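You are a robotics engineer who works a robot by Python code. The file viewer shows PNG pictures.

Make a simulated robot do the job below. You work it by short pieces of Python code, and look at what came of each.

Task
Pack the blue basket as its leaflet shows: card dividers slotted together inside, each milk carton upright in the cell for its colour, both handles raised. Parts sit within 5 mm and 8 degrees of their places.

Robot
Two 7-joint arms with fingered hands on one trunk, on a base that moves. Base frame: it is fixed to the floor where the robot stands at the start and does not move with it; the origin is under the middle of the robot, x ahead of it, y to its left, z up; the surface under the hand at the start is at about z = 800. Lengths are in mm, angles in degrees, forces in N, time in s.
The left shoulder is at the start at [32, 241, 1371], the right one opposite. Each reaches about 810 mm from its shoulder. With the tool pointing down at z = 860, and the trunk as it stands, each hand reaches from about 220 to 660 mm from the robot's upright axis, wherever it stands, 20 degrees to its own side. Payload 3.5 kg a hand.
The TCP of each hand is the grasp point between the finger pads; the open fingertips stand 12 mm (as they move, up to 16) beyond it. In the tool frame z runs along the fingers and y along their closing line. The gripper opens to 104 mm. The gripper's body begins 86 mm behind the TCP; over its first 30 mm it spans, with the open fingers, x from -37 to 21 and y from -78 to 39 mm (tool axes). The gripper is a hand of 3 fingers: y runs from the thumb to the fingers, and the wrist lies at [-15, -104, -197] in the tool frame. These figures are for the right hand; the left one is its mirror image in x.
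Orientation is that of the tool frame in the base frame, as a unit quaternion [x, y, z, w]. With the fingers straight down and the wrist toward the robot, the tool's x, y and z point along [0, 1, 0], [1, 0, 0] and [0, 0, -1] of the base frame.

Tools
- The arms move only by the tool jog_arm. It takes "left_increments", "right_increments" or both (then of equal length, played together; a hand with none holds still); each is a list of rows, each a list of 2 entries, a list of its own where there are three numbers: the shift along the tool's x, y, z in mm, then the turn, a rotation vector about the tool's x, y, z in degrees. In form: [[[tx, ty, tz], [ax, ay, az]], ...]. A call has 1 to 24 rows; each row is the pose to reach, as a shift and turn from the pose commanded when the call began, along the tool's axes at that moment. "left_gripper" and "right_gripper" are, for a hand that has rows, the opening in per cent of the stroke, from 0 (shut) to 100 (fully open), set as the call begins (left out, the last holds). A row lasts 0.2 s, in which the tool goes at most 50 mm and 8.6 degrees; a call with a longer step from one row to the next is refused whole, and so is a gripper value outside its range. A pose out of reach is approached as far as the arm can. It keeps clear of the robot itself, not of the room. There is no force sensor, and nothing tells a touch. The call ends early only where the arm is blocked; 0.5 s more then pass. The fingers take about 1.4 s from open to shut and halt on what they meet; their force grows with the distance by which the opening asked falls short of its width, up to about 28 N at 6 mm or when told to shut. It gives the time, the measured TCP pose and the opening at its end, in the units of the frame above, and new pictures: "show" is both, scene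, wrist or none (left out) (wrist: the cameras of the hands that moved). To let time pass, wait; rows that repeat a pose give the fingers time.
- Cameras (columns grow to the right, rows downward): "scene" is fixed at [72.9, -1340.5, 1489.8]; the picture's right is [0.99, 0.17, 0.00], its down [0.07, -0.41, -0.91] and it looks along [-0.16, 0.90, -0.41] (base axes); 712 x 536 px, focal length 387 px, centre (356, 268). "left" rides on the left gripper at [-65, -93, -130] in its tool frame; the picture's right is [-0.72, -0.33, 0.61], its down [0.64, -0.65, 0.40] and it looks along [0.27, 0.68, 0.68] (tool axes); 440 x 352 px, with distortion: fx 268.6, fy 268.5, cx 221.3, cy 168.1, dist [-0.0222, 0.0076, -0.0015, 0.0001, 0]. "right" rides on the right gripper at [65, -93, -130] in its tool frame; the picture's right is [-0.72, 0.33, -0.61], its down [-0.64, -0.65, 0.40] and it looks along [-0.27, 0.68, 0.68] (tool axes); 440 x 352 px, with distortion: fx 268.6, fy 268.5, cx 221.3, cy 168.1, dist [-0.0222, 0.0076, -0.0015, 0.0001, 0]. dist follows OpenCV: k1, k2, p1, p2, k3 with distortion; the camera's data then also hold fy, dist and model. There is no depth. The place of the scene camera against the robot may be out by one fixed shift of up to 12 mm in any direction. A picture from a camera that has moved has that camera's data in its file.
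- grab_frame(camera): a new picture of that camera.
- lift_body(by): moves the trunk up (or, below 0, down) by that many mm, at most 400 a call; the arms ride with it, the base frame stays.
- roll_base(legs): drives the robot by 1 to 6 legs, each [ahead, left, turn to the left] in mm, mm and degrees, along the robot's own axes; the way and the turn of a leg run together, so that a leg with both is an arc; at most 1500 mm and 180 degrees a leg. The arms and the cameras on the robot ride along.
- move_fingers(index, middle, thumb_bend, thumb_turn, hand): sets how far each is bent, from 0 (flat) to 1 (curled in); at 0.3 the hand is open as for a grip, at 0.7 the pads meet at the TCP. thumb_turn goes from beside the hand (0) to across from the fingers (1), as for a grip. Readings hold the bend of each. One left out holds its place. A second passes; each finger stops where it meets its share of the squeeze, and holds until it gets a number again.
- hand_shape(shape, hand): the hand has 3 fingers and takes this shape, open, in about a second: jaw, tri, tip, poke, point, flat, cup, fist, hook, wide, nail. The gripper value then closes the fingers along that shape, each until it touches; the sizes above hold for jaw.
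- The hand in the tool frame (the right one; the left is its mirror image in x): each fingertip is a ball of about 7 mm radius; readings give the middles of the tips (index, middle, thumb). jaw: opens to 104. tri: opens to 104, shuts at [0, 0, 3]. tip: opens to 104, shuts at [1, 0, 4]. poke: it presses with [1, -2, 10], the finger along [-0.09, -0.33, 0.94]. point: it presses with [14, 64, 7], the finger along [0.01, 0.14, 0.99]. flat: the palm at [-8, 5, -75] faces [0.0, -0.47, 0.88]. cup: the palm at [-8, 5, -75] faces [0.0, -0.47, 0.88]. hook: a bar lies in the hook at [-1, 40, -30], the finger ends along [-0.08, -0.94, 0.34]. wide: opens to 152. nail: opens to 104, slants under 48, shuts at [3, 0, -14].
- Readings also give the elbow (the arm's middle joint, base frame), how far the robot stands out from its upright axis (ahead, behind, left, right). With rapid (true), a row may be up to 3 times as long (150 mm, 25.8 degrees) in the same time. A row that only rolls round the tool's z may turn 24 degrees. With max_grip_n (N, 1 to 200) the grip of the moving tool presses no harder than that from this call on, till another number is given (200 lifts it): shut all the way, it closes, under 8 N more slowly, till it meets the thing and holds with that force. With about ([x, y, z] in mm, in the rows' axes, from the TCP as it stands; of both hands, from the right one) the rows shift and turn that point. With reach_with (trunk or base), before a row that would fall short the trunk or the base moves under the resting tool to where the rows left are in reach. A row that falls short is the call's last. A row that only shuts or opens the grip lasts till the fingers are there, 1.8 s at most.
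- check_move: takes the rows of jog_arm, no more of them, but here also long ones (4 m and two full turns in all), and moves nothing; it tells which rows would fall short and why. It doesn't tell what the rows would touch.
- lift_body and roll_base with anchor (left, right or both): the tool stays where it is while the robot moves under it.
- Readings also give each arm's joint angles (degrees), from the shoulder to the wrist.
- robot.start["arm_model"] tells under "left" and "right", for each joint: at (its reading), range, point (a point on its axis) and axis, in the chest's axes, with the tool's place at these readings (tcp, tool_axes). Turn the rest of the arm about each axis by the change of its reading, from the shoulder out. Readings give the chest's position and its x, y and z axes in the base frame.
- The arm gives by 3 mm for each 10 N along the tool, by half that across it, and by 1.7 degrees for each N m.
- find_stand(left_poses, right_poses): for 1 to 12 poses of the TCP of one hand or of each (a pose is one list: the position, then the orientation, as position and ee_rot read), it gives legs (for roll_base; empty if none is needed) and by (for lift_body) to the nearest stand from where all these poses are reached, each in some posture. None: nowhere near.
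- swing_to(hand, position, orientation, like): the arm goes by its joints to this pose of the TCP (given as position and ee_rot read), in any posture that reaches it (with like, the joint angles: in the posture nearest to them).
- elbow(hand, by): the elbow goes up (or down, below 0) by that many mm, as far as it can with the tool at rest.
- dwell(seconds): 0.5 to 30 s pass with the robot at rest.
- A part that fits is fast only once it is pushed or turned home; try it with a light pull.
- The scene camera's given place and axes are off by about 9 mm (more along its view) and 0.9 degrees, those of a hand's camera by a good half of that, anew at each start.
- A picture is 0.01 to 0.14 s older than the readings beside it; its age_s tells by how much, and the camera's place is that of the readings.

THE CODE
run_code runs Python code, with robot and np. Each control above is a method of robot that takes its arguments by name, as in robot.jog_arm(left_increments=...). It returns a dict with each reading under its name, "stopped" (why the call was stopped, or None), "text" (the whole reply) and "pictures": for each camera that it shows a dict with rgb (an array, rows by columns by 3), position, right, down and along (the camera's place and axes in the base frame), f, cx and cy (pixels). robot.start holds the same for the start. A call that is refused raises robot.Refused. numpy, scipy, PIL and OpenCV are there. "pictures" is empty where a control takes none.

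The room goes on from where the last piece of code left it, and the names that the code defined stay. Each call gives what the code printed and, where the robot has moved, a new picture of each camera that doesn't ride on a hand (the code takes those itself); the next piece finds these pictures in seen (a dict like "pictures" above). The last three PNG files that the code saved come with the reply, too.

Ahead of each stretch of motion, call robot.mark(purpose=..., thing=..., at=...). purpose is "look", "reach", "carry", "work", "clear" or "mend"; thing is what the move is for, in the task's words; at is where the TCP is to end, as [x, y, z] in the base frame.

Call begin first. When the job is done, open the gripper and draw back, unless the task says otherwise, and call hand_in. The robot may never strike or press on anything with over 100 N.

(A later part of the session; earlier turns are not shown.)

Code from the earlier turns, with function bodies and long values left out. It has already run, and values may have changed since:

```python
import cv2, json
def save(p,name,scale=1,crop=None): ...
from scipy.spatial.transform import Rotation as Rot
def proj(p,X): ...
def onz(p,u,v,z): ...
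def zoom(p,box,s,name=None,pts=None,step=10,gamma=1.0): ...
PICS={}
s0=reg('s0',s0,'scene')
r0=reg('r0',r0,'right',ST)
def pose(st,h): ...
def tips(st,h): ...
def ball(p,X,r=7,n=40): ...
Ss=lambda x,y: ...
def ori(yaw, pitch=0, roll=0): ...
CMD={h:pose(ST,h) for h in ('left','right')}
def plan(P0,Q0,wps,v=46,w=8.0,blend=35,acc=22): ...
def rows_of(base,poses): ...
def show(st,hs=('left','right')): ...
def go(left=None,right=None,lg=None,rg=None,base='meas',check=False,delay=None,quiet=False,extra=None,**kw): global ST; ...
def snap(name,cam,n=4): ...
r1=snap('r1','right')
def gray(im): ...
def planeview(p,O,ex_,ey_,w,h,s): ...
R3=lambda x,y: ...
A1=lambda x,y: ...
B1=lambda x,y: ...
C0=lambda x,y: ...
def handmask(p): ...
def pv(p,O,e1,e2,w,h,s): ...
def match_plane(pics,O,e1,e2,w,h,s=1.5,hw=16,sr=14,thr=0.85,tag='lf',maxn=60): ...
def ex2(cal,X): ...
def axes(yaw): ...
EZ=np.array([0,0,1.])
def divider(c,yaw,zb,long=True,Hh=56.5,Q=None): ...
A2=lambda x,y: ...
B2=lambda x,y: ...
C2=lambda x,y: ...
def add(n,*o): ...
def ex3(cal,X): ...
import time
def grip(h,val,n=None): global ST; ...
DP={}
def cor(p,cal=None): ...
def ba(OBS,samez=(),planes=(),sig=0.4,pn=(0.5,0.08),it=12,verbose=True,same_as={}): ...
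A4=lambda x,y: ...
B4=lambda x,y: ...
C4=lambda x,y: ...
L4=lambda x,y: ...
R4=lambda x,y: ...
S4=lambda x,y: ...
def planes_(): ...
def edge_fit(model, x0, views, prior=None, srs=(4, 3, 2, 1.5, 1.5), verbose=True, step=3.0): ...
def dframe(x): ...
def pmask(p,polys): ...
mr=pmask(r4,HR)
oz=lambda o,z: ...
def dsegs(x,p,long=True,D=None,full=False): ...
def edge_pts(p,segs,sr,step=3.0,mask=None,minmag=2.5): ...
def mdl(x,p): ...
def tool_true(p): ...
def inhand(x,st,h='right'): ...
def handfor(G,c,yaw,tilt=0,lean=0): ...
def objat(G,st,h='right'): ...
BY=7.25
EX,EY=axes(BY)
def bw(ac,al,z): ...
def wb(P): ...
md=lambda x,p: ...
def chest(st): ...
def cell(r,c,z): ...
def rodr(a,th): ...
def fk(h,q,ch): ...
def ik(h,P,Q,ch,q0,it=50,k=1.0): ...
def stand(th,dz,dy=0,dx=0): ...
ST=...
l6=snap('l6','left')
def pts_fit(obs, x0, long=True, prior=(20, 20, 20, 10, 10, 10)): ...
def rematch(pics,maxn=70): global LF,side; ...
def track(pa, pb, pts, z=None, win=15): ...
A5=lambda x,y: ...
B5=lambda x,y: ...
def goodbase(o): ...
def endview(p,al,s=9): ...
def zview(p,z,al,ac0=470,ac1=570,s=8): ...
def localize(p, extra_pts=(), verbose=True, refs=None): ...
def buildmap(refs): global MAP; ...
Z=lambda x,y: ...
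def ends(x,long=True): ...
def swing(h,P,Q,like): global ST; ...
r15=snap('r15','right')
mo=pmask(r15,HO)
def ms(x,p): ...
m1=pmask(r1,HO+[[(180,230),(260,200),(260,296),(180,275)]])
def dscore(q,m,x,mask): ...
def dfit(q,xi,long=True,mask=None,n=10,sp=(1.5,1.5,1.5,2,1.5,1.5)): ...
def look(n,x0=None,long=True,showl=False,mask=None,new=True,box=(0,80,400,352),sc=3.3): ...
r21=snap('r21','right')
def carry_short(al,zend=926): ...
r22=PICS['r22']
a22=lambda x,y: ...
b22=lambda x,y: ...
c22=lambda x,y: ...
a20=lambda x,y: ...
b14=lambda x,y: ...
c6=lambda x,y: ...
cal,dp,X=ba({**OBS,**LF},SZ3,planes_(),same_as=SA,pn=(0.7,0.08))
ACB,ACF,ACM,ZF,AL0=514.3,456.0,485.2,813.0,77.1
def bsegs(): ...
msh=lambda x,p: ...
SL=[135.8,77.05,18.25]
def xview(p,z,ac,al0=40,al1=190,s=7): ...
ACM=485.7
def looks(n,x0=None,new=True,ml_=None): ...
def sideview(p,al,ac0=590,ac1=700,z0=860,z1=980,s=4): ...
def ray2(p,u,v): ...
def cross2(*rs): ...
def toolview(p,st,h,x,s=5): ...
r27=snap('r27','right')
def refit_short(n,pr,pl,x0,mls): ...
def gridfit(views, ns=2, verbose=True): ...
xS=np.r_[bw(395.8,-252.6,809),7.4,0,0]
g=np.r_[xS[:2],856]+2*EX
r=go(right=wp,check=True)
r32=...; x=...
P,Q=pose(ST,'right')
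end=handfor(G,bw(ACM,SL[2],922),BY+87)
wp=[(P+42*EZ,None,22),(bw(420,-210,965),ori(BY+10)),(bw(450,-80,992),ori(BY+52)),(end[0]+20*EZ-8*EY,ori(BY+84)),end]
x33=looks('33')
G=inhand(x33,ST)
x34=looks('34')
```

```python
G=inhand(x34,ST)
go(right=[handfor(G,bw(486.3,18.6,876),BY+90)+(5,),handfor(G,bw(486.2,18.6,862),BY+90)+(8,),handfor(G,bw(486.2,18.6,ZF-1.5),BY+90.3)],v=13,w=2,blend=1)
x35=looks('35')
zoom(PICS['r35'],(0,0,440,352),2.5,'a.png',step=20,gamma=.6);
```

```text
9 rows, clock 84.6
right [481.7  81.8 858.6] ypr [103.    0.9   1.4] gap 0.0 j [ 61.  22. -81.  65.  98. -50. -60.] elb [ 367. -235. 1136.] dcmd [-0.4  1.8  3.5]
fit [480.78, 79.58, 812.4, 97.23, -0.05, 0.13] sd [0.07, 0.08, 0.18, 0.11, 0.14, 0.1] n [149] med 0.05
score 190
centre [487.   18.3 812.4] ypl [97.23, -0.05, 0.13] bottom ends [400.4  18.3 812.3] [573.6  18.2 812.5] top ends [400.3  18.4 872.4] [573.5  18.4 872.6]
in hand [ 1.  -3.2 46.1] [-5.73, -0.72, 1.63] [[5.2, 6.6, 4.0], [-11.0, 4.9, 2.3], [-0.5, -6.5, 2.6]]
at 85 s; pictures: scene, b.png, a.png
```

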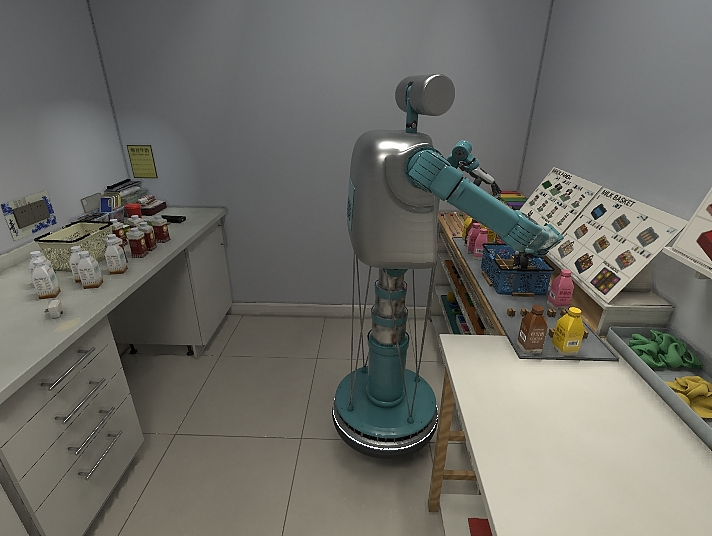

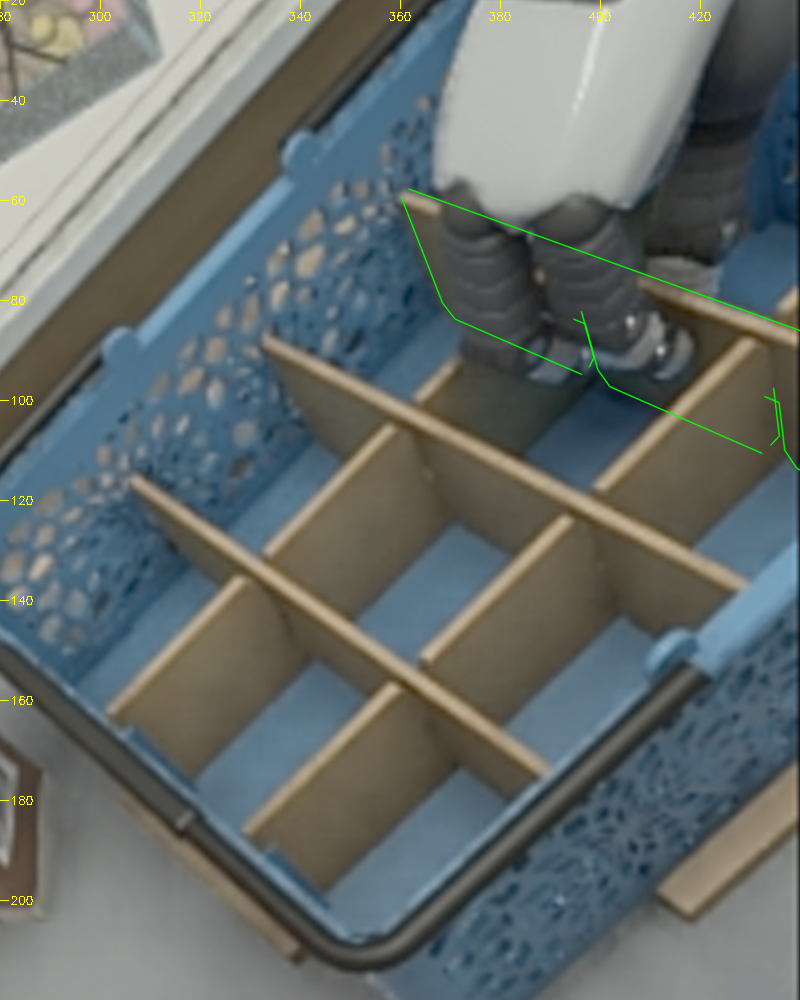

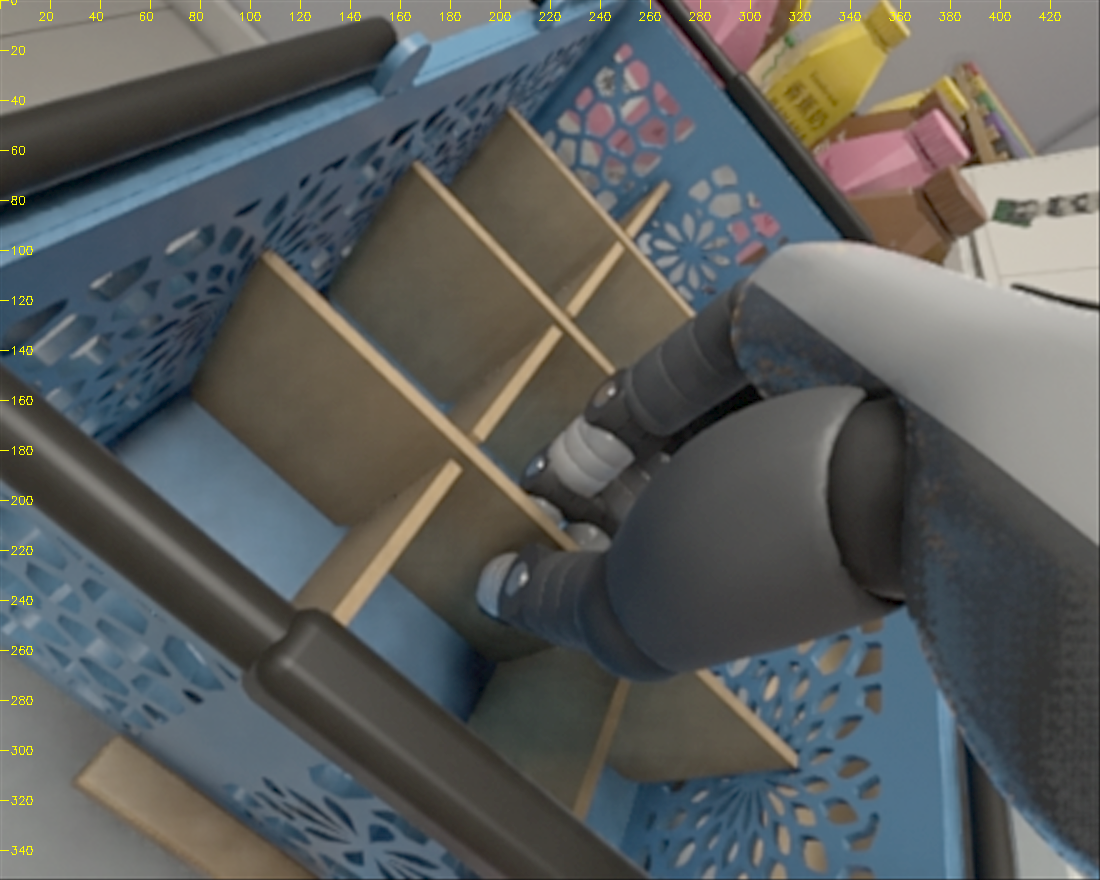

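```python
a=zoom(r15,(80,15,200,150),6,gamma=.7); b=zoom(r1,(20,85,150,220),6,gamma=.7)
save(np.hstack([a,b]),'a.png')
pc=X['pink']; print(pc)
def faceview(p,c,yaw,s=5):
    e1,e2=axes(yaw); im=planeview(cor(p),np.r_[c[:2],960]+e2*45,-e2,-EZ,90,160,s); im=(255*(im/255.)**.7).astype(np.uint8)
    for a in range(-40,41,10):
        for z in range(810,960,10): cv2.circle(im,(int((45-a)*s),int((960-z)*s)),1,(0,255,0),-1)
    for z in range(810,960,20): cv2.putText(im,str(z),(2,int((960-z)*s)+4),0,.4,(255,255,0),1)
    return im
save(np.hstack([faceview(r15,pc-26*EX,BY),faceview(r15,pc,BY-25),faceview(s0,X['yel'],90+19),faceview(PICS['r35'],X['yelL1'],95)]),'b.png')
```

```text
[590.7 -51.6 946.7]
at 85 s; pictures: a.png, b.png
```

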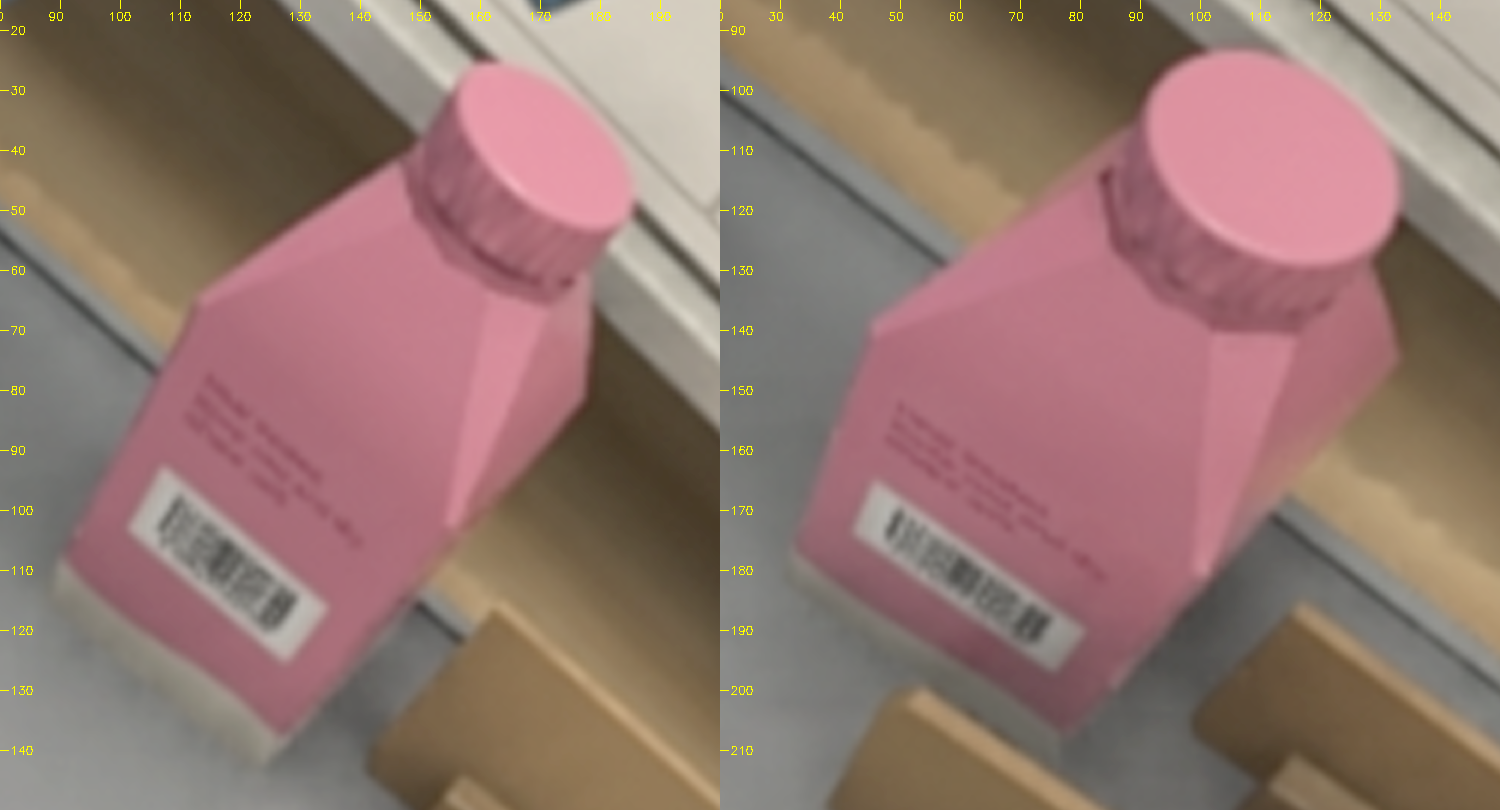

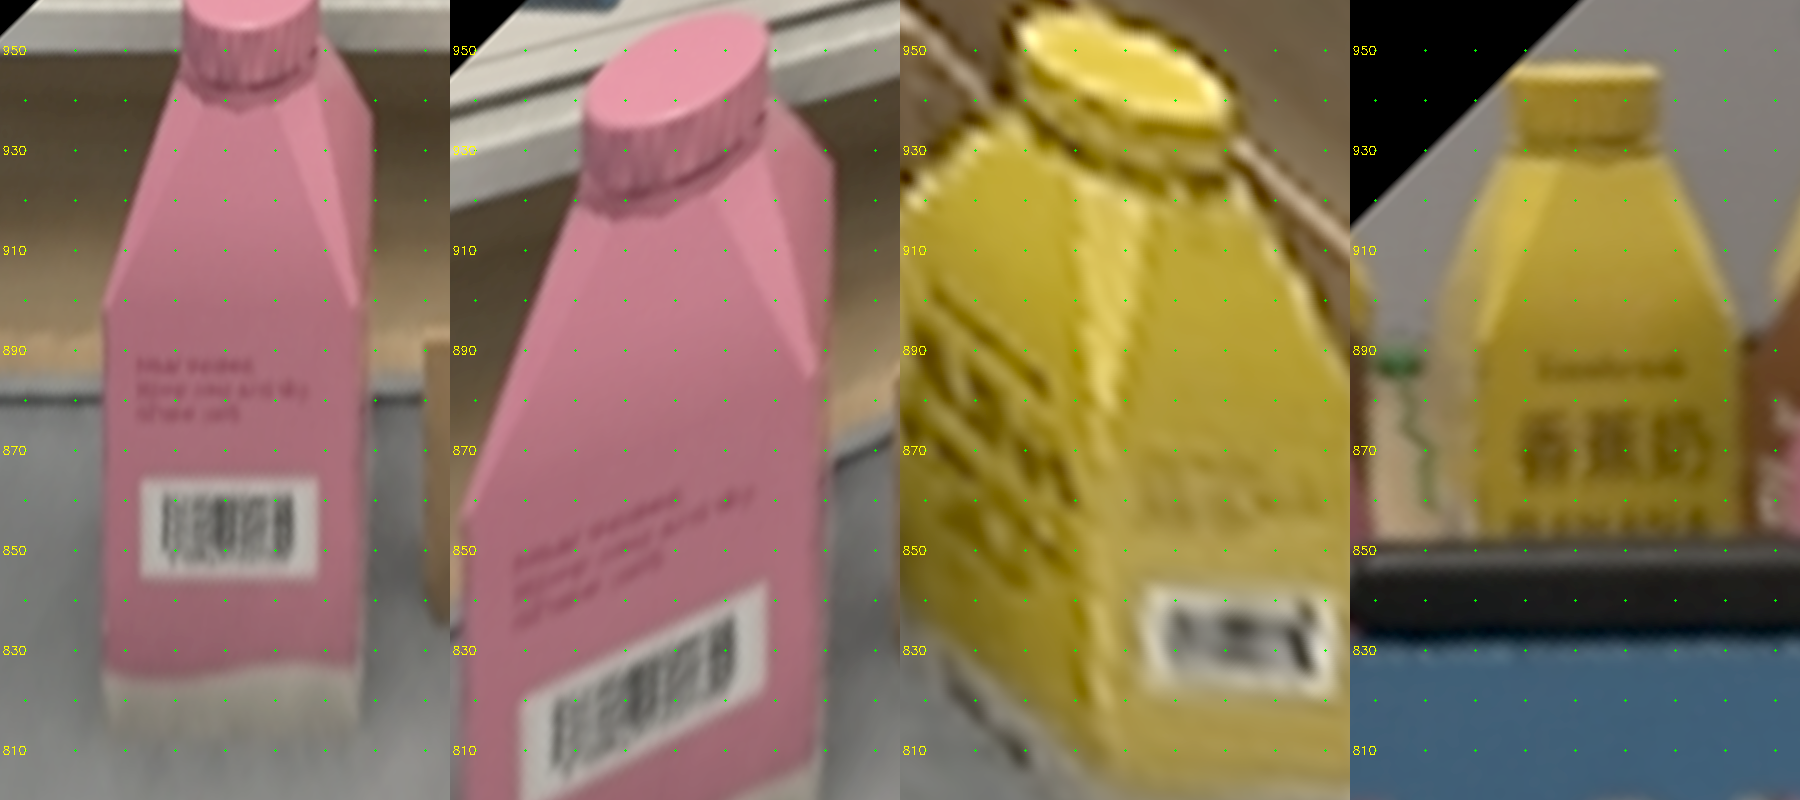

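```python
CD=dict(w=26.0,hs=89.,hn=121.,rn=16.3,hc=124.5,H=138.,rc=15.0)
def cframe(x): return np.array(x[:3]),Rot.from_rotvec(np.radians([x[4],x[5],0]))*Rot.from_euler('z',x[3],degrees=True)
def csegs(x,p,D=None,cap=True,bottom=True,full=False):
    D=dict(CD,**(D or {})); c,Q=cframe(x); M=Q.as_matrix(); cam=M.T@(p['position']-c); w=D['w']; b=0.5
    W=lambda v:c+M@np.array(v,float); S_=[]; z0=W([0,0,0])
    N=[np.array([np.cos(a),np.sin(a)]) for a in np.radians([0,90,180,270])]; vis=[n@cam[:2]>w for n in N]
    for i in range(4):
        k=(N[i]+N[(i+1)%4])*(w-b); sil=vis[i]!=vis[(i+1)%4]
        S_.append((W([*k,10]),W([*k,D['hs']])) if (sil or (full and vis[i])) else (z0,z0))
        k0=(N[i]+N[i-1])*(w-2); k1=(N[i]+N[(i+1)%4])*(w-2)
        S_.append((W([*(k0*.85+k1*.15+N[i]*1.0),1]),W([*(k0*.15+k1*.85+N[i]*1.0),1])) if vis[i] and bottom else (z0,z0))
        # shoulder facets: corner to the two neck points
        a0=np.radians(45+90*i); A=np.r_[k,D['hs']]; nk=[np.r_[D['rn']*np.array([np.cos(a0+d),np.sin(a0+d)]),D['hn']] for d in (-.32,.32)]
        nf=np.cross(nk[1]-A,nk[0]-A); nf*=np.sign(nf[2]); vf=nf@(cam-A)>0
        for j,n in ((0,N[i]),(1,N[(i+1)%4])):
            ns=np.r_[n*(D['hn']-D['hs']),w-D['rn']*.93]; vs=ns@(cam-A)>0
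            S_.append((W(A),W(A+(nk[j]-A)*.85)) if (vs!=vf or (full and vf)) else (z0,z0))
    if cap:
        t=np.linspace(0,2*np.pi,13); r=D['rc']*1.022
        for a0,a1 in zip(t,t[1:]): S_.append((W([r*np.cos(a0),r*np.sin(a0),D['H']]),W([r*np.cos(a1),r*np.sin(a1),D['H']])))
    return S_
def chull(x,p,grow=1.5):
    c,Q=cframe(x); w=CD['w']; t=np.linspace(0,2*np.pi,12,endpoint=False)
    body=[[a*w,b*w,z] for a in(-1,1) for b in(-1,1) for z in (0,CD['hs'])]+[[16*np.cos(a),16*np.sin(a),122] for a in t]
    cap=[[15*np.cos(a),15*np.sin(a),z] for a in t for z in (122,138)]
    m=np.zeros(p['rgb'].shape[:2],np.uint8)
    for P in (body,cap):
        u=proj(p,c+Q.apply(P))
        if (u>-3000).all() and (abs(u)<3000).all(): cv2.fillConvexPoly(m,cv2.convexHull(u.round().astype(np.int32)),1)
    return cv2.dilate(m,np.ones((3,3),np.uint8),iterations=int(grow))>0
def cm(x,p): return csegs(x,p,dict(w=x[6],hs=x[7],H=x[8],rc=x[9]))
xp=edge_fit(cm,[590.7,-51.6,809,7,0,0,26,89,138,15],[(cor(r15),mo),(cor(r1),m1),(cor(r0),mo),(cor(r27),mo),(cor(r21),mo)],prior=[3,3,.5,5,.01,.01,1,3,2,1],srs=(3,2,1.5,1))
D_=dict(w=xp[6],hs=xp[7],H=xp[8],rc=xp[9])
save(np.hstack([zoom(cor(p),b,6,gamma=.7,pts=[np.array(s_) for s_ in csegs(xp,cor(p),D_,full=True)]) for p,b in ((r15,(80,15,200,150)),(r1,(20,85,150,220)))]),'a.png')
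for n,o in dict(brnR=(Ss(608,752),),pinkL3=((PICS['r23'],908/3,295/3),Ss(420,186)),brownL3=((PICS['r23'],935/3,222/3),Ss(390,150))).items():
    print(n,[onz(cor(p),u,v,946.8) for p,u,v in o])
```

```text
fit [592.31, -51.76, 809.52, 6.18, -0.0, -0.0, 25.84, 87.83, 136.09, 15.33] sd [0.14, 0.07, 0.27, 0.23, 0.01, 0.01, 0.06, 0.39, 0.24, 0.06] n [78, 81, 43, 59, 27] med 0.2
brnR [array([ 429.5, -327.8,  946.8])]
pinkL3 [array([490.8, 401.2, 946.8]), array([498.2, 407.7, 946.8])]
brownL3 [array([493.8, 483.5, 946.8]), array([493.5, 483.3, 946.8])]
at 85 s; pictures: a.png
```

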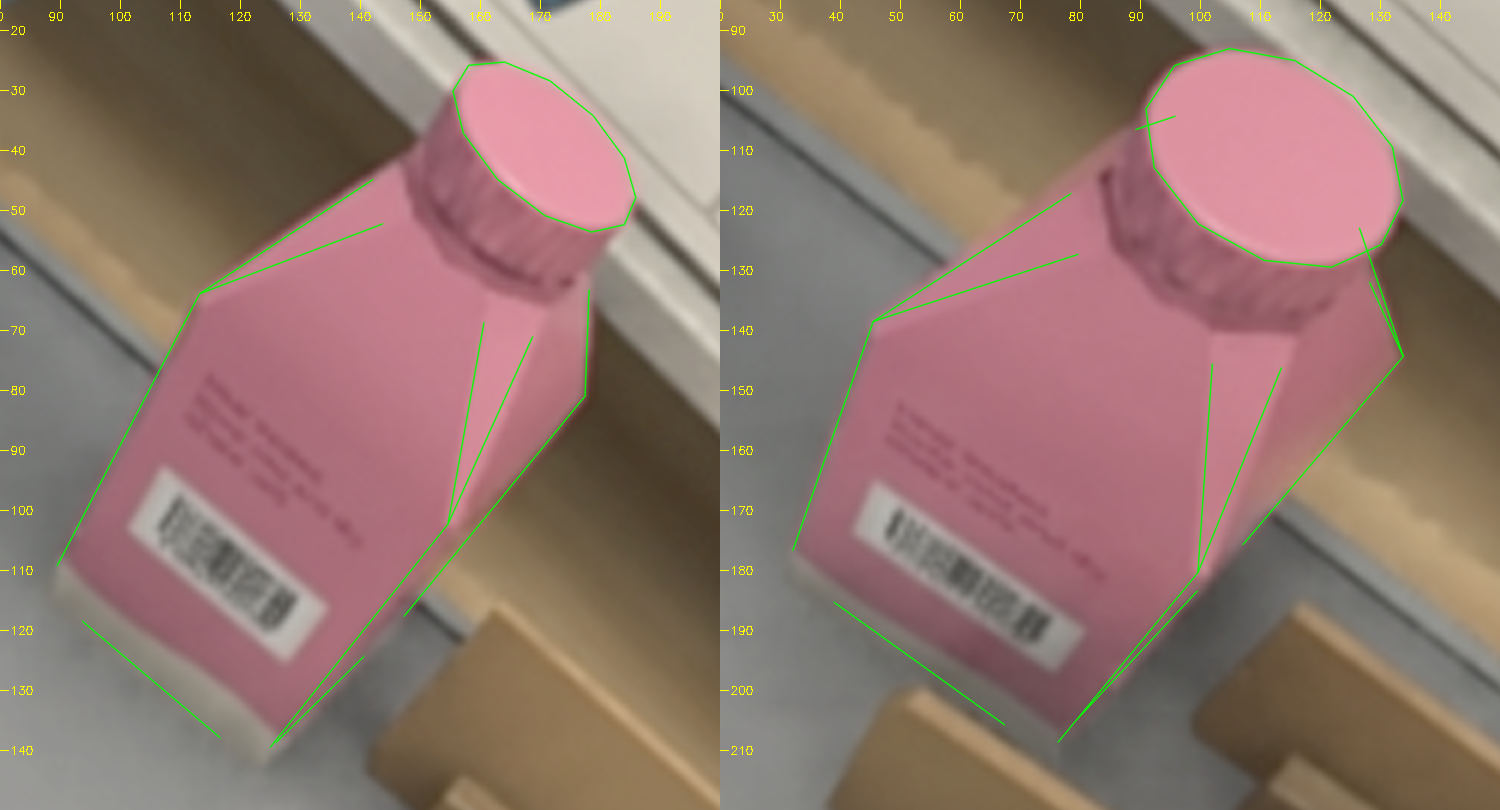

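```python
CD.update(w=25.9,hs=88.,H=136.4,rc=15.3,rn=17.0,hn=120.5); ZT=809.3
_cs=csegs
def csegs(x,p,D=None,cap=True,bottom=True,full=False):
    D=dict(CD,**(D or {})); c,Q=cframe(x); M=Q.as_matrix(); cam=M.T@(p['position']-c); w=D['w']; b=0.5
    W=lambda v:c+M@np.array(v,float); S_=[]; z0=W([0,0,0])
    N=[np.array([np.cos(a),np.sin(a)]) for a in np.radians([0,90,180,270])]; vis=[n@cam[:2]>w for n in N]
    for i in range(4):
        k=(N[i]+N[(i+1)%4])*(w-b); sil=vis[i]!=vis[(i+1)%4]
        S_.append((W([*k,12]),W([*k,D['hs']])) if (sil or (full and vis[i])) else (z0,z0))
        tg=N[(i+1)%4]*(w-5)
        S_.append((W([*(N[i]*(w-1.0)+tg),0.6]),W([*(N[i]*(w-1.0)-tg),0.6])) if vis[i] and bottom else (z0,z0))
        a0=np.radians(45+90*i); A=np.r_[k,D['hs']]; nk=[np.r_[D['rn']*np.array([np.cos(a0+d),np.sin(a0+d)]),D['hn']] for d in (-.3,.3)]
        nf=np.cross(nk[1]-A,nk[0]-A); nf*=np.sign(nf[2]); vf=nf@(cam-A)>0
        for j,n in ((0,N[i]),(1,N[(i+1)%4])):
            ns=np.r_[n*(D['hn']-D['hs']),w-D['rn']*.93]; vs=ns@(cam-A)>0
            S_.append((W(A),W(A+(nk[j]-A)*.7)) if (vs!=vf or (full and vf)) else (z0,z0))
    if cap:
        t=np.linspace(0,2*np.pi,13); r=D['rc']*1.022
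        for a0,a1 in zip(t,t[1:]): S_.append((W([r*np.cos(a0),r*np.sin(a0),D['H']]),W([r*np.cos(a1),r*np.sin(a1),D['H']])))
    return S_
CT={'pR':[592.3,-51.8,6.2],'yR':[*X['yel'][:2],25],'bR':[429.5,-327.8,15],'p1':[*X['pinkL1'][:2],75],'p2':[*X['pinkL2'][:2],0],'p3':[493,403,20],'b1':[*X['brownL'][:2],45],'b2':[*X['brownL2'][:2],45],'b3':[493.7,483.4,0],'y1':[*X['yelL1'][:2],0],'y2':[*X['yelL2'][:2],0],'y3':[*X['yelL3'][:2],0]}
cx_=lambda k:np.array([CT[k][0],CT[k][1],ZT,CT[k][2],0,0])
def occ(k,p,base):
    m=base.copy().astype(bool); d=np.linalg.norm(cx_(k)[:2]-p['position'][:2])
    for j in CT:
        if j!=k and np.linalg.norm(cx_(j)[:2]-p['position'][:2])<d: m&=~chull(cx_(j),p)
    B=[bw(ACM+a*99,AL0+b*133,z) for a in(-1,1) for b in(-1,1) for z in (809,921)]
    if np.linalg.norm(bw(ACM,AL0,0)[:2]-p['position'][:2])<d:
        u=proj(p,B); ok=(u>-3000).all(1)&(abs(u)<3000).all(1); mm=np.zeros(m.shape,np.uint8)
        if ok.all(): cv2.fillConvexPoly(mm,cv2.convexHull(u.round().astype(np.int32)),1); m&=mm==0
    return m
HLfull=[[(0,110),(110,92),(150,95),(222,148),(222,176),(190,178),(215,230),(262,262),(290,300),(288,324),(268,324),(235,308),(185,272),(130,245),(80,225),(0,340)]]
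HRfull=[[(442-x,y) for x,y in HLfull[0]],[(140,310),(200,280),(215,340),(145,352)]]
ones=np.ones((536,712),np.uint8)
VL=[(cor(l6),pmask(l6,HLfull)),(cor(r22),mr),(cor(PICS['r23']),mr),(cor(PICS['r28']),mr),(cor(s0),ones)]
VR=[(cor(r15),mo),(cor(r0),pmask(r0,HRfull)),(cor(r32),mo),(cor(r21),mo),(cor(PICS['s4']),ones)]
def cscore(x,views,m):
    sc=0
    for q,mk in views:
        e=edge_pts(q,m(x,q),1.0,mask=mk,step=2)
        if not len(e): continue
        S_=np.array(m(x,q)); I=e[:,0].astype(int); P=S_[I,0]+(S_[I,1]-S_[I,0])*e[:,1:2]; sc+=(abs(((proj(q,P)-e[:,2:4])*e[:,4:6]).sum(1))<0.5).sum()
    return sc
m3=lambda x,p: csegs([x[0],x[1],ZT,x[2],0,0],p)
def fit_table(k,views,yaws):
    V=[(q,occ(k,q,m)) for q,m in views]; R_=[]
    for yw in yaws:
        x=edge_fit(m3,[CT[k][0],CT[k][1],yw],V,prior=[3,3,8],srs=(3,2,1.5),verbose=False,step=4); R_.append((cscore(x,V,m3),x))
    R_.sort(key=lambda a:-a[0]); CT[k]=list(R_[0][1]); print(k,[(int(s_),np.round(x,1).tolist()) for s_,x in R_[:3]])
t=time.time()
for k in ('p1','b1','p2','p3','b2','b3','y1','y2','y3'): fit_table(k,VL,range(0,90,12))
for k in ('yR','bR'): fit_table(k,VR,range(0,90,12))
print(time.time()-t)
allseg=lambda q,ks:[np.array(s_) for k in ks for s_ in csegs(cx_(k),q,full=False)]
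KL=[k for k in CT if k[1]!='R']
zoom(cor(l6),(100,140,345,352),5,'a.png',gamma=.7,pts=allseg(cor(l6),KL)); zoom(cor(r22),(120,0,340,185),5.5,'b.png',gamma=.7,pts=allseg(cor(r22),KL))
save(np.hstack([zoom(cor(s0),(510,295,595,360),9,gamma=.7,pts=allseg(cor(s0),['yR','bR'])),zoom(cor(r15),(225,260,355,352),6.36,gamma=.7,pts=allseg(cor(r15),['yR']))[:585]]),'c.png')
```

```text
p1 [(181, [375.0, 349.7, 74.8]), (165, [374.9, 350.0, 74.2]), (118, [375.5, 350.0, 66.1])]
b1 [(48, [514.1, 326.7, 54.7]), (44, [513.8, 326.7, 53.4]), (38, [513.5, 326.9, 49.0])]
p2 [(65, [352.4, 424.5, -0.8]), (64, [352.4, 424.5, 89.2]), (42, [351.1, 425.7, 54.0])]
p3 [(87, [497.9, 407.0, 22.9]), (72, [492.9, 398.6, 7.2]), (61, [495.4, 403.8, 13.4])]
b2 [(76, [355.5, 504.0, 57.0]), (68, [355.2, 504.0, 50.9]), (65, [356.0, 504.6, 36.0])]
b3 [(58, [495.8, 489.7, 42.1]), (55, [495.6, 489.5, 43.8]), (53, [494.9, 484.7, 28.3])]
y1 [(96, [430.3, 554.4, 14.2]), (94, [430.4, 554.4, 14.6]), (70, [431.7, 555.1, 72.0])]
y2 [(21, [501.6, 608.5, 11.1]), (21, [501.6, 608.6, 11.3]), (21, [501.6, 608.6, 11.5])]
y3 [(24, [349.3, 587.6, 62.8]), (22, [349.2, 588.5, 62.8]), (19, [352.0, 588.0, 19.7])]
yR [(112, [531.0, -322.2, 17.3]), (86, [530.9, -323.0, 67.3]), (82, [532.3, -322.1, 98.3])]
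bR [(72, [432.3, -327.4, 11.9]), (55, [432.3, -329.6, 92.6]), (52, [431.5, -327.7, 7.7])]
128.2719841003418
at 85 s; pictures: a.png, b.png, c.png
```

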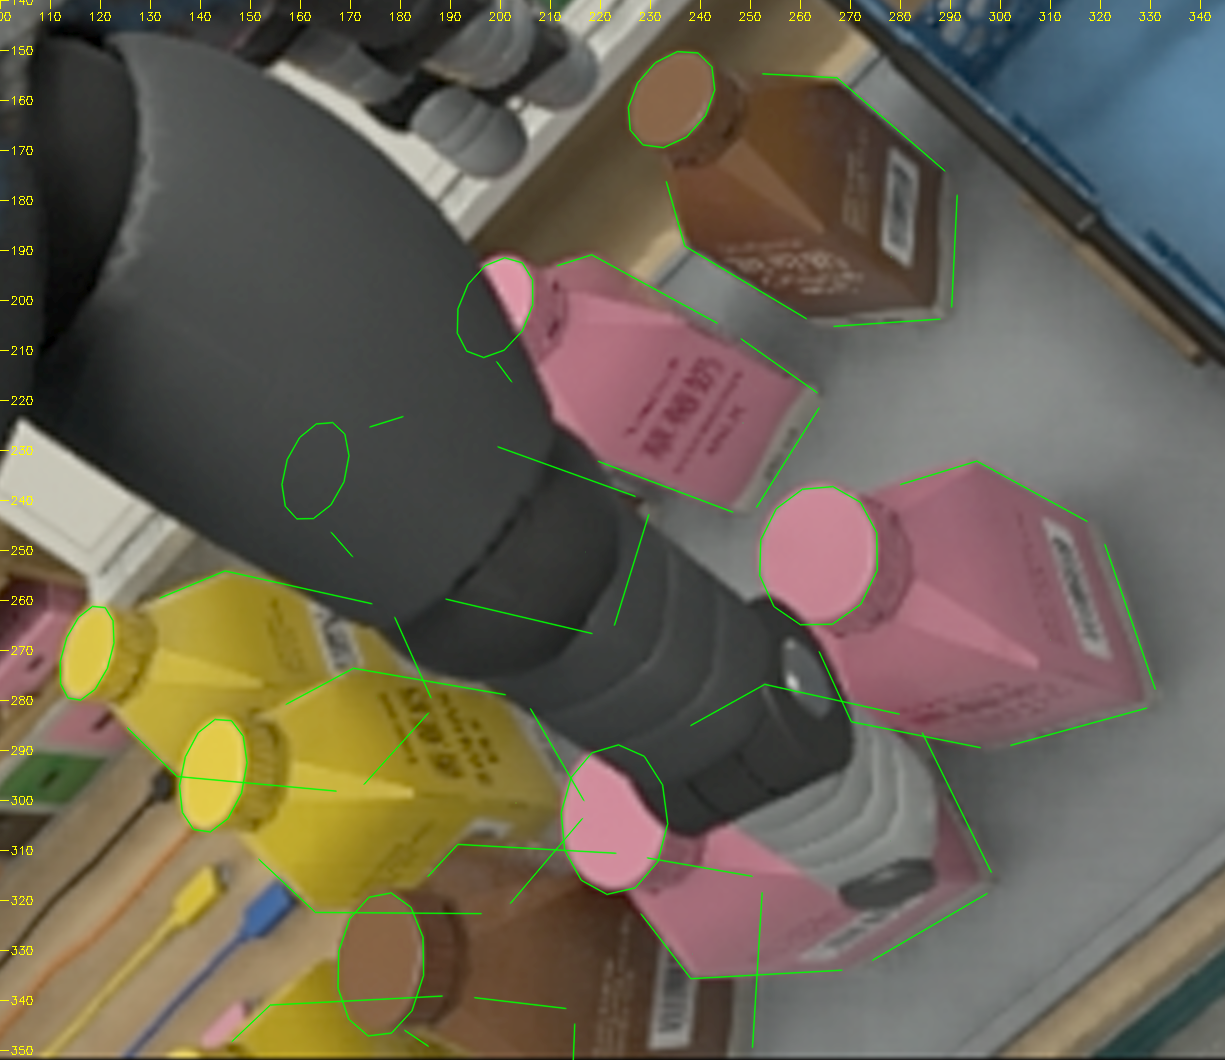

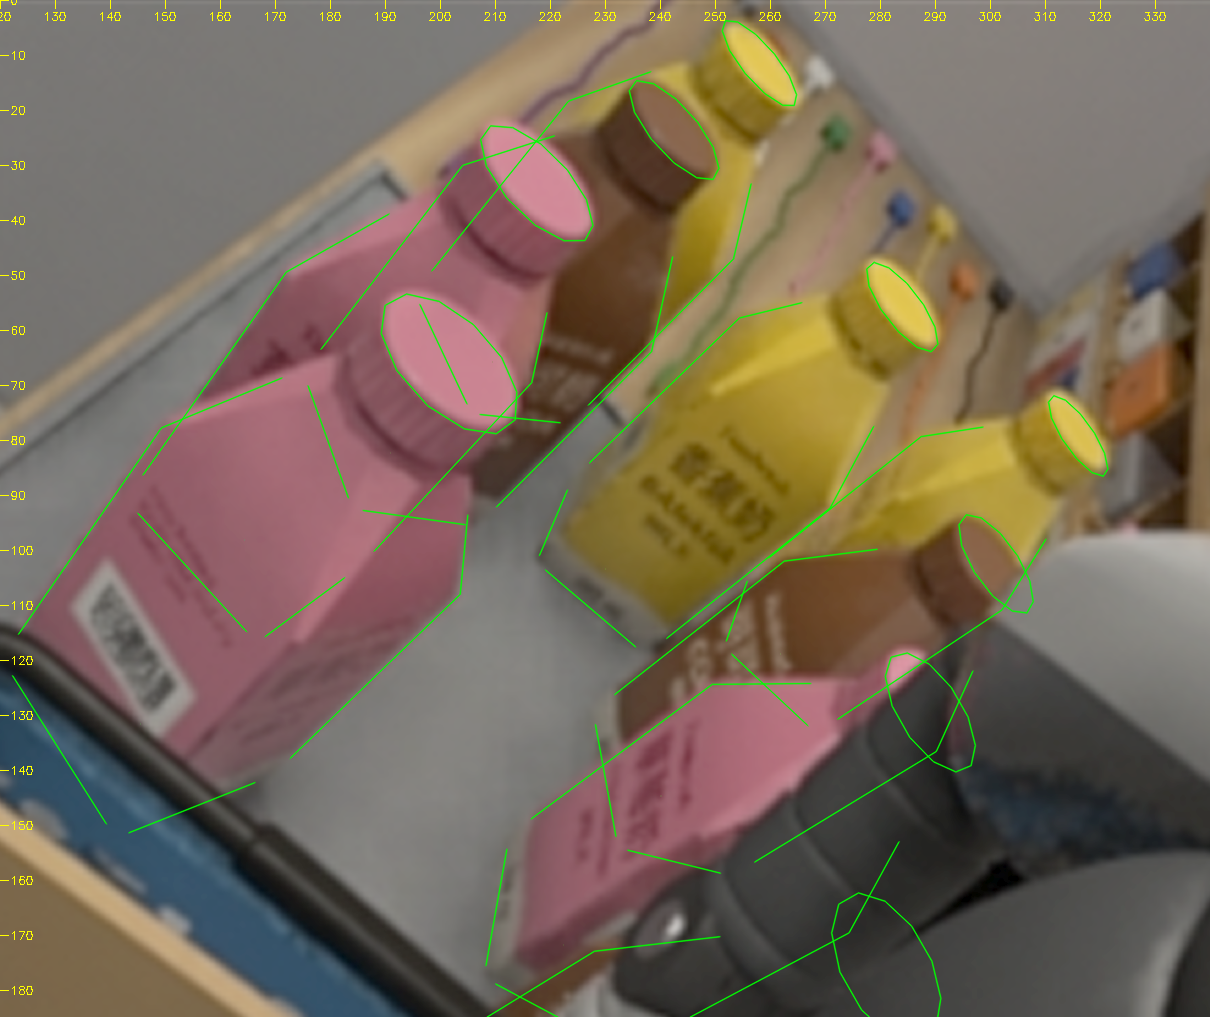

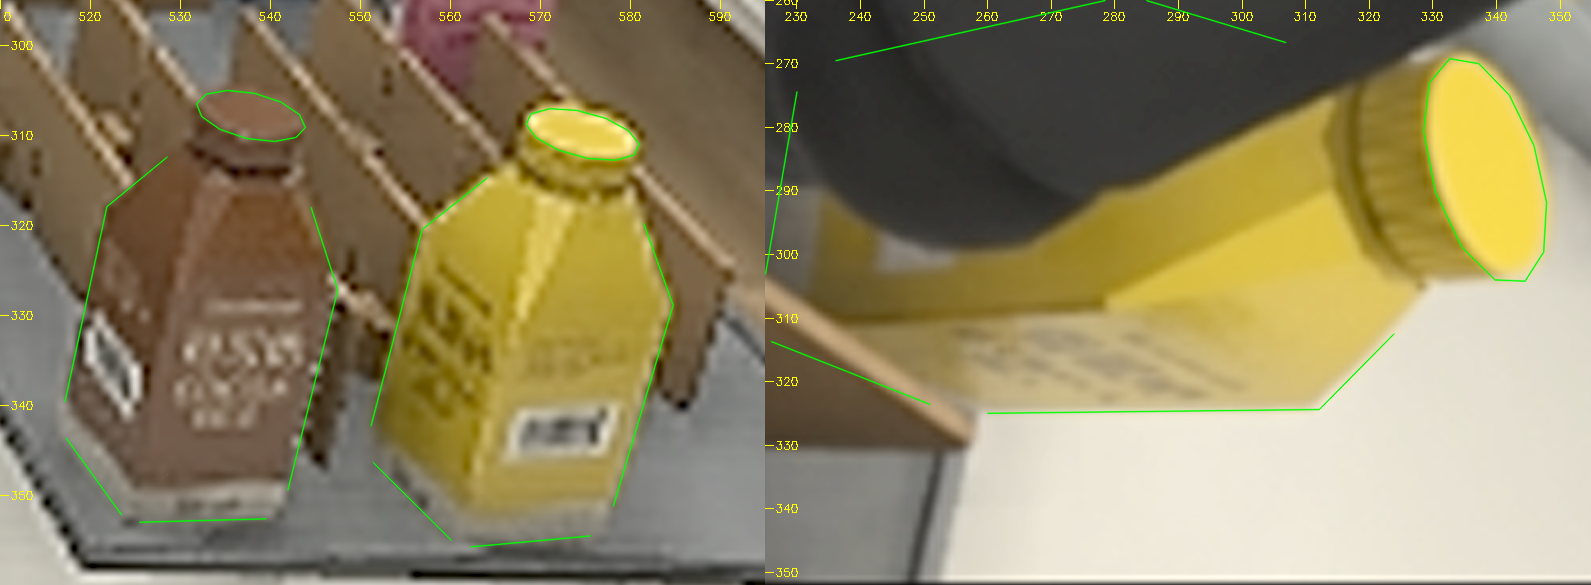

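```python
def cap_pose(h,k,hy,z=941.5):
    Q=ori(hy); sx=-2.5 if h=='right' else 2.5
    return np.array([CT[k][0],CT[k][1],z])-Q.apply([sx,0.3,0]),Q
P,Q=pose(ST,'right'); g,Qg=cap_pose('right','pR',6.2)
robot.mark(purpose='clear',thing='short card divider',at=(P+[0,0,110]).tolist())
grip('right',24)
robot.mark(purpose='reach',thing='pink milk carton',at=g.tolist())
go(right=[(P+[0,0,40],None,30),(P+[0,0,115],ori(BY+85))],quiet=True) if False else None
wp=[(P+[0,0,40],None,30),(P+[0,0,118],ori(BY+85)),(g+52*EZ-25*EX+25*EY,ori(25)),(g+30*EZ,Qg,30),(g,Qg,18)]
pl=plan(*pose(ST,'right'),wp,blend=35); print(len(pl),[int(p[2]) for p,_ in pl])
def go2(h,wp,at_z,gval,other=None,**kw):
    # one path; the grip value changes once the tool has risen above at_z
    global ST
    B=pose(ST,h); pl=plan(*B,wp,**kw); k=next(i for i,(p,_) in enumerate(pl) if p[2]>at_z)+1
    for i,j,gv in ((0,k,None),(k,len(pl),gval)):
        a={h+'_increments':rows_of(B,pl[i:j])}
        if gv is not None: a[h+'_gripper']=gv
        ST=robot.jog_arm(**a); B=pl[j-1]
        if ST['stopped']: print(ST['text']); break
    CMD[h]=pose(ST,h); show(ST,[h])
# the fingers have room to open to 48 % in the cell as they rise
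go(right=wp,rg=46,blend=35)
r36=snap('r36','right'); l36=snap('l36','left'); DP['l36']=DP['l6']; q=localize(r36)
zoom(q,(0,0,440,352),2.5,'a.png',step=20,gamma=.7,pts=allseg(q,['pR'])+[ball(q,t) for t in tips(ST,'right')])
def gridview(p,z=872.8,s=4):
    im=planeview(cor(p),bw(590,215,z),-EY,-EX,275,210,s); im=(255*(im/255.)**.7).astype(np.uint8)
    for ac in (457.0,515.5):
        for al in np.arange(-40,200,20): cv2.circle(im,(int((215-al)*s),int((590-ac)*s)),2,(255,0,0),-1)
    for al in (135.7,77.2,18.7):
        for ac in np.arange(405,575,20): cv2.circle(im,(int((215-al)*s),int((590-ac)*s)),2,(255,0,0),-1)
    return im
save(gridview(l36),'b.png')
```

```text
grip right gap 23.5 [[5.9, 20.0, 3.9], [-10.9, 18.7, 3.5], [0.5, -19.6, 2.8]] [482.2, 81.8, 856.1] 86.2 None
18 [876, 906, 948, 972, 978, 981, 983, 985, 987, 989, 991, 990, 988, 983, 977, 970, 955, 941]
18 rows, clock 90.3
right [591.5 -49.6 941.9] ypr [6.1 0.6 0.2] gap 46.6 j [ 68.  40. -82.  94.  34. -68.  72.] elb [ 368. -321. 1183.] dcmd [-0.2  1.5  1.4]
loc r36 10 [-0.36, 0.7, -0.05, 0.02, 0.02, -0.01] med 0.1
at 90 s; pictures: scene, a.png, b.png
```

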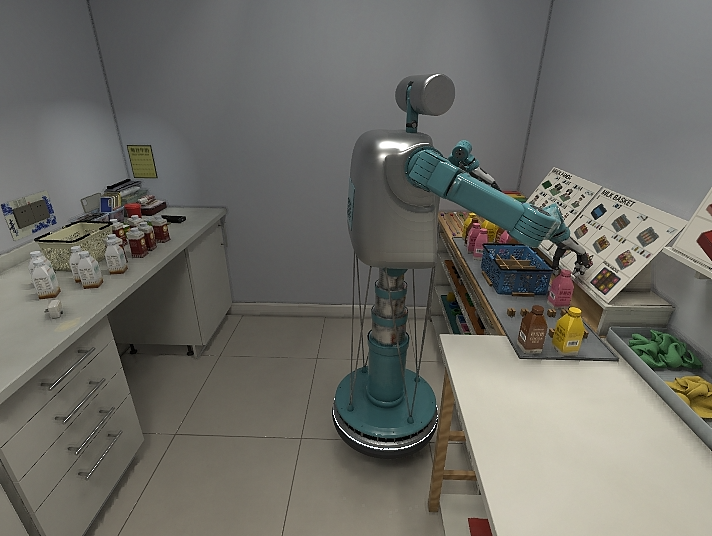

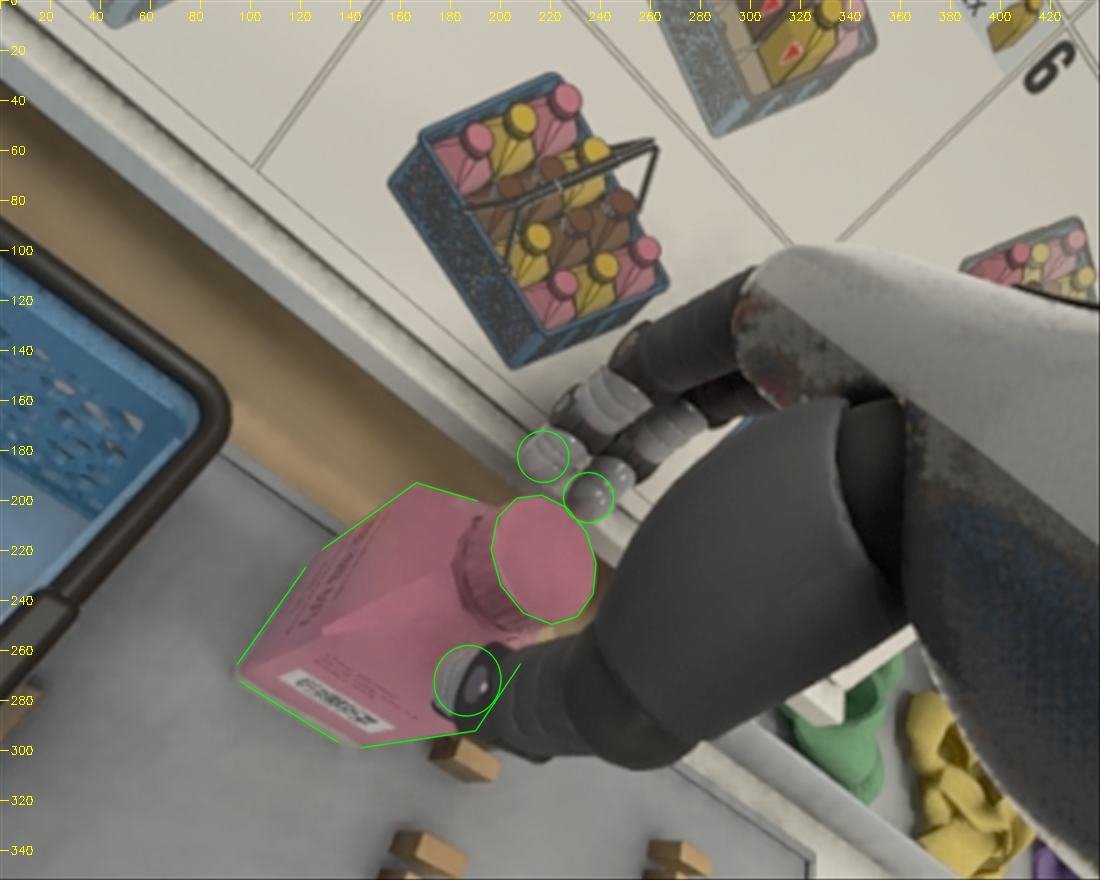

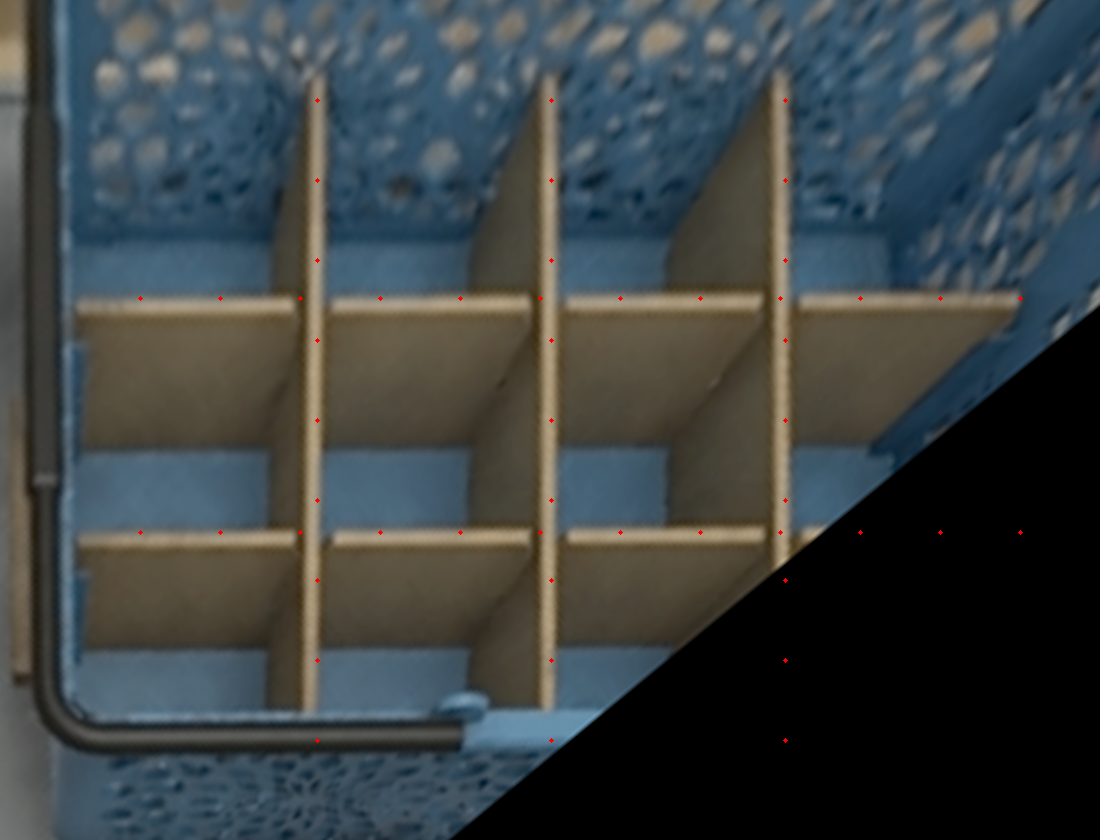

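```python
GRID=dict(B=(514.85,-0.005),F=(455.5,-0.005),S=[(136.7,-0.012),(78.1,-0.008),(19.8,0.002)],back=574.3,front=398.6)
def cellc(r,c):
    al0=77.6+58.5*(1.5-c); ac0=485.4+58.5*(1-r)
    LB=GRID['B'][0]+GRID['B'][1]*(al0-77); LF_=GRID['F'][0]+GRID['F'][1]*(al0-77); S_=[a+b*(ac0-485) for a,b in GRID['S']]
    ac=[(LB+1.5+GRID['back'])/2,(LB+LF_)/2,(LF_-1.5+GRID['front'])/2][r]
    al=[S_[0]+29.8,(S_[0]+S_[1])/2,(S_[1]+S_[2])/2,S_[2]-29.9][c]
    return ac,al
print([[np.round(cellc(r,c),1).tolist() for c in range(4)] for r in range(3)])
def cin(x,st,h):
    P,Q=pose(st,h); c,Qc=cframe(x); return Q.inv().apply(c-P),Q.inv()*Qc
def cat(G,st,h):
    P,Q=pose(st,h); Qc=Q*G[1]; zc=Qc.apply([0,0,1.]); ax=np.cross(EZ,zc); n=np.linalg.norm(ax); rv=ax/max(n,1e-9)*np.arcsin(n)
    yw=(Rot.from_rotvec(rv).inv()*Qc).as_rotvec(degrees=True)[2]; return np.r_[P+Q.apply(G[0]),yw,np.degrees(rv[:2])]
def chand(G,r,c,z,yaw=None,d=(0,0)):
    ac,al=cellc(r,c); return handfor(G,bw(ac+d[0],al+d[1],z),BY if yaw is None else yaw)
HC=[[(440,110),(330,90),(290,95),(232,145),(212,165),(204,185),(212,199),(236,205),(242,215),(238,238),(215,250),(192,248),(176,258),(172,282),(190,295),(225,305),(265,308),(365,252),(440,352)]]
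MC={'right':pmask(r36,HC),'left':pmask(r36,[[(442-x,y-(6 if y<215 else 18 if x<280 else 0)) for x,y in HC[0]]])}
def cfit(views,xi,n=6,sp=(1.5,1.5,1,3,1,1),prior=(4,4,2.5,5,2.5,2.5)):
    m=lambda x,p:csegs(x,p); best=None; rng=np.random.default_rng(1)
    for k in range(n):
        x0=np.array(xi)+(rng.normal(size=6)*sp if k else 0)
        x=edge_fit(m,x0,views,prior=prior,srs=(4,3,2,1.5) if k%2==0 else (7,4,2,1.5),verbose=False,step=4); sc=cscore(x,views,m)
        if best is None or sc>best[0]: best=(sc,x)
    x=edge_fit(m,best[1],views,prior=prior,srs=(1.5,1),step=2); print('score',best[0]); return x
def gsegs():
    o=[]
    for k in 'BF':
        a,b=GRID[k]; o.append(np.array([bw(a+b*(al-77),al,872.8) for al in np.linspace(-40,195,8)]))
    for a,b in GRID['S']: o.append(np.array([bw(ac,a+b*(ac-485),872.8) for ac in np.linspace(399,572,8)]))
    return o
def clook(h,n,rc=None,other=False,new=True,x0=None,nst=6):
    nm=h[0]+n; p=snap(nm,h) if new else PICS[nm]; q=localize(p); xi=cat(G,ST,h) if x0 is None else np.array(x0)
    x=cfit([(q,MC[h])],xi,n=nst); w_=wb(x[:3]); Gn=cin(x,ST,h); capt=Gn[0]+Gn[1].apply([0,0,130])
    print('carton bottom',w_,'yaw',round(x[3],1),'tilt',np.round(x[4:],2).tolist(),'cap in hand',capt,'cell',np.round(cellc(*rc),1) if rc else '')
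    box=(40,130,290,352) if h=='right' else (152,130,402,352)
    zoom(q,box,4.5,'a.png',step=20,gamma=.6,pts=[np.array(s_) for s_ in csegs(x,q)]+gsegs())
    return x
h='right'; grip(h,0,20); G=cin(cx_('pR'),r36['st'],h); P,Q=pose(ST,h)
end=chand(G,0,3,925)
robot.mark(purpose='carry',thing='pink milk carton',at=chand(G,0,3,ZF)[0].tolist())
go(right=[(P+25*EZ,None,25),(P+128*EZ-6*EX,None),(end[0]+12*EZ-15*EY,end[1]),end],v=40,acc=16,blend=25)
xc=clook(h,'37',(0,3))
l37=snap('l37','left'); DP['l37']=DP['l6']; ql=cor(l37); zoom(ql,(300,0,440,130),7,'b.png',gamma=.6,pts=[np.array(s_) for s_ in csegs(xc,ql)]);
```

```text
[[[545.1, 165.8], [545.3, 106.8], [545.4, 48.8], [545.5, -10.0]], [[484.7, 166.5], [485.0, 107.4], [485.3, 48.9], [485.6, -10.1]], [[426.1, 167.2], [426.2, 108.0], [426.4, 49.1], [426.5, -10.2]]]
grip right gap 22.0 [[6.9, 18.6, 4.5], [-11.5, 18.1, 3.6], [-0.3, -19.0, 2.6]] [591.1, -49.8, 942.0] 92.3 None
8 rows, clock 94.4
right [ 542.5   61.  1054.4] ypr [7.  0.3 0.1] gap 21.3 j [ 80.  24. -79.  99.  42. -90.  78.] elb [ 404. -241. 1225.] dcmd [ 1.   0.6 -0.8]
loc r37 66 [-0.38, 0.11, -0.69, 0.01, 0.01, 0.01] med 0.06
fit [540.94, 58.65, 923.96, 9.81, -0.95, 1.05] sd [0.09, 0.08, 0.28, 0.22, 0.07, 0.09] n [120] med 0.12
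score 110
carton bottom [544.  -10.1 924. ] yaw 9.8 tilt [-0.95, 1.05] cap in hand [-0.3  0.8  0.5] cell [545.5 -10. ]
at 94 s; pictures: scene, a.png, b.png
```

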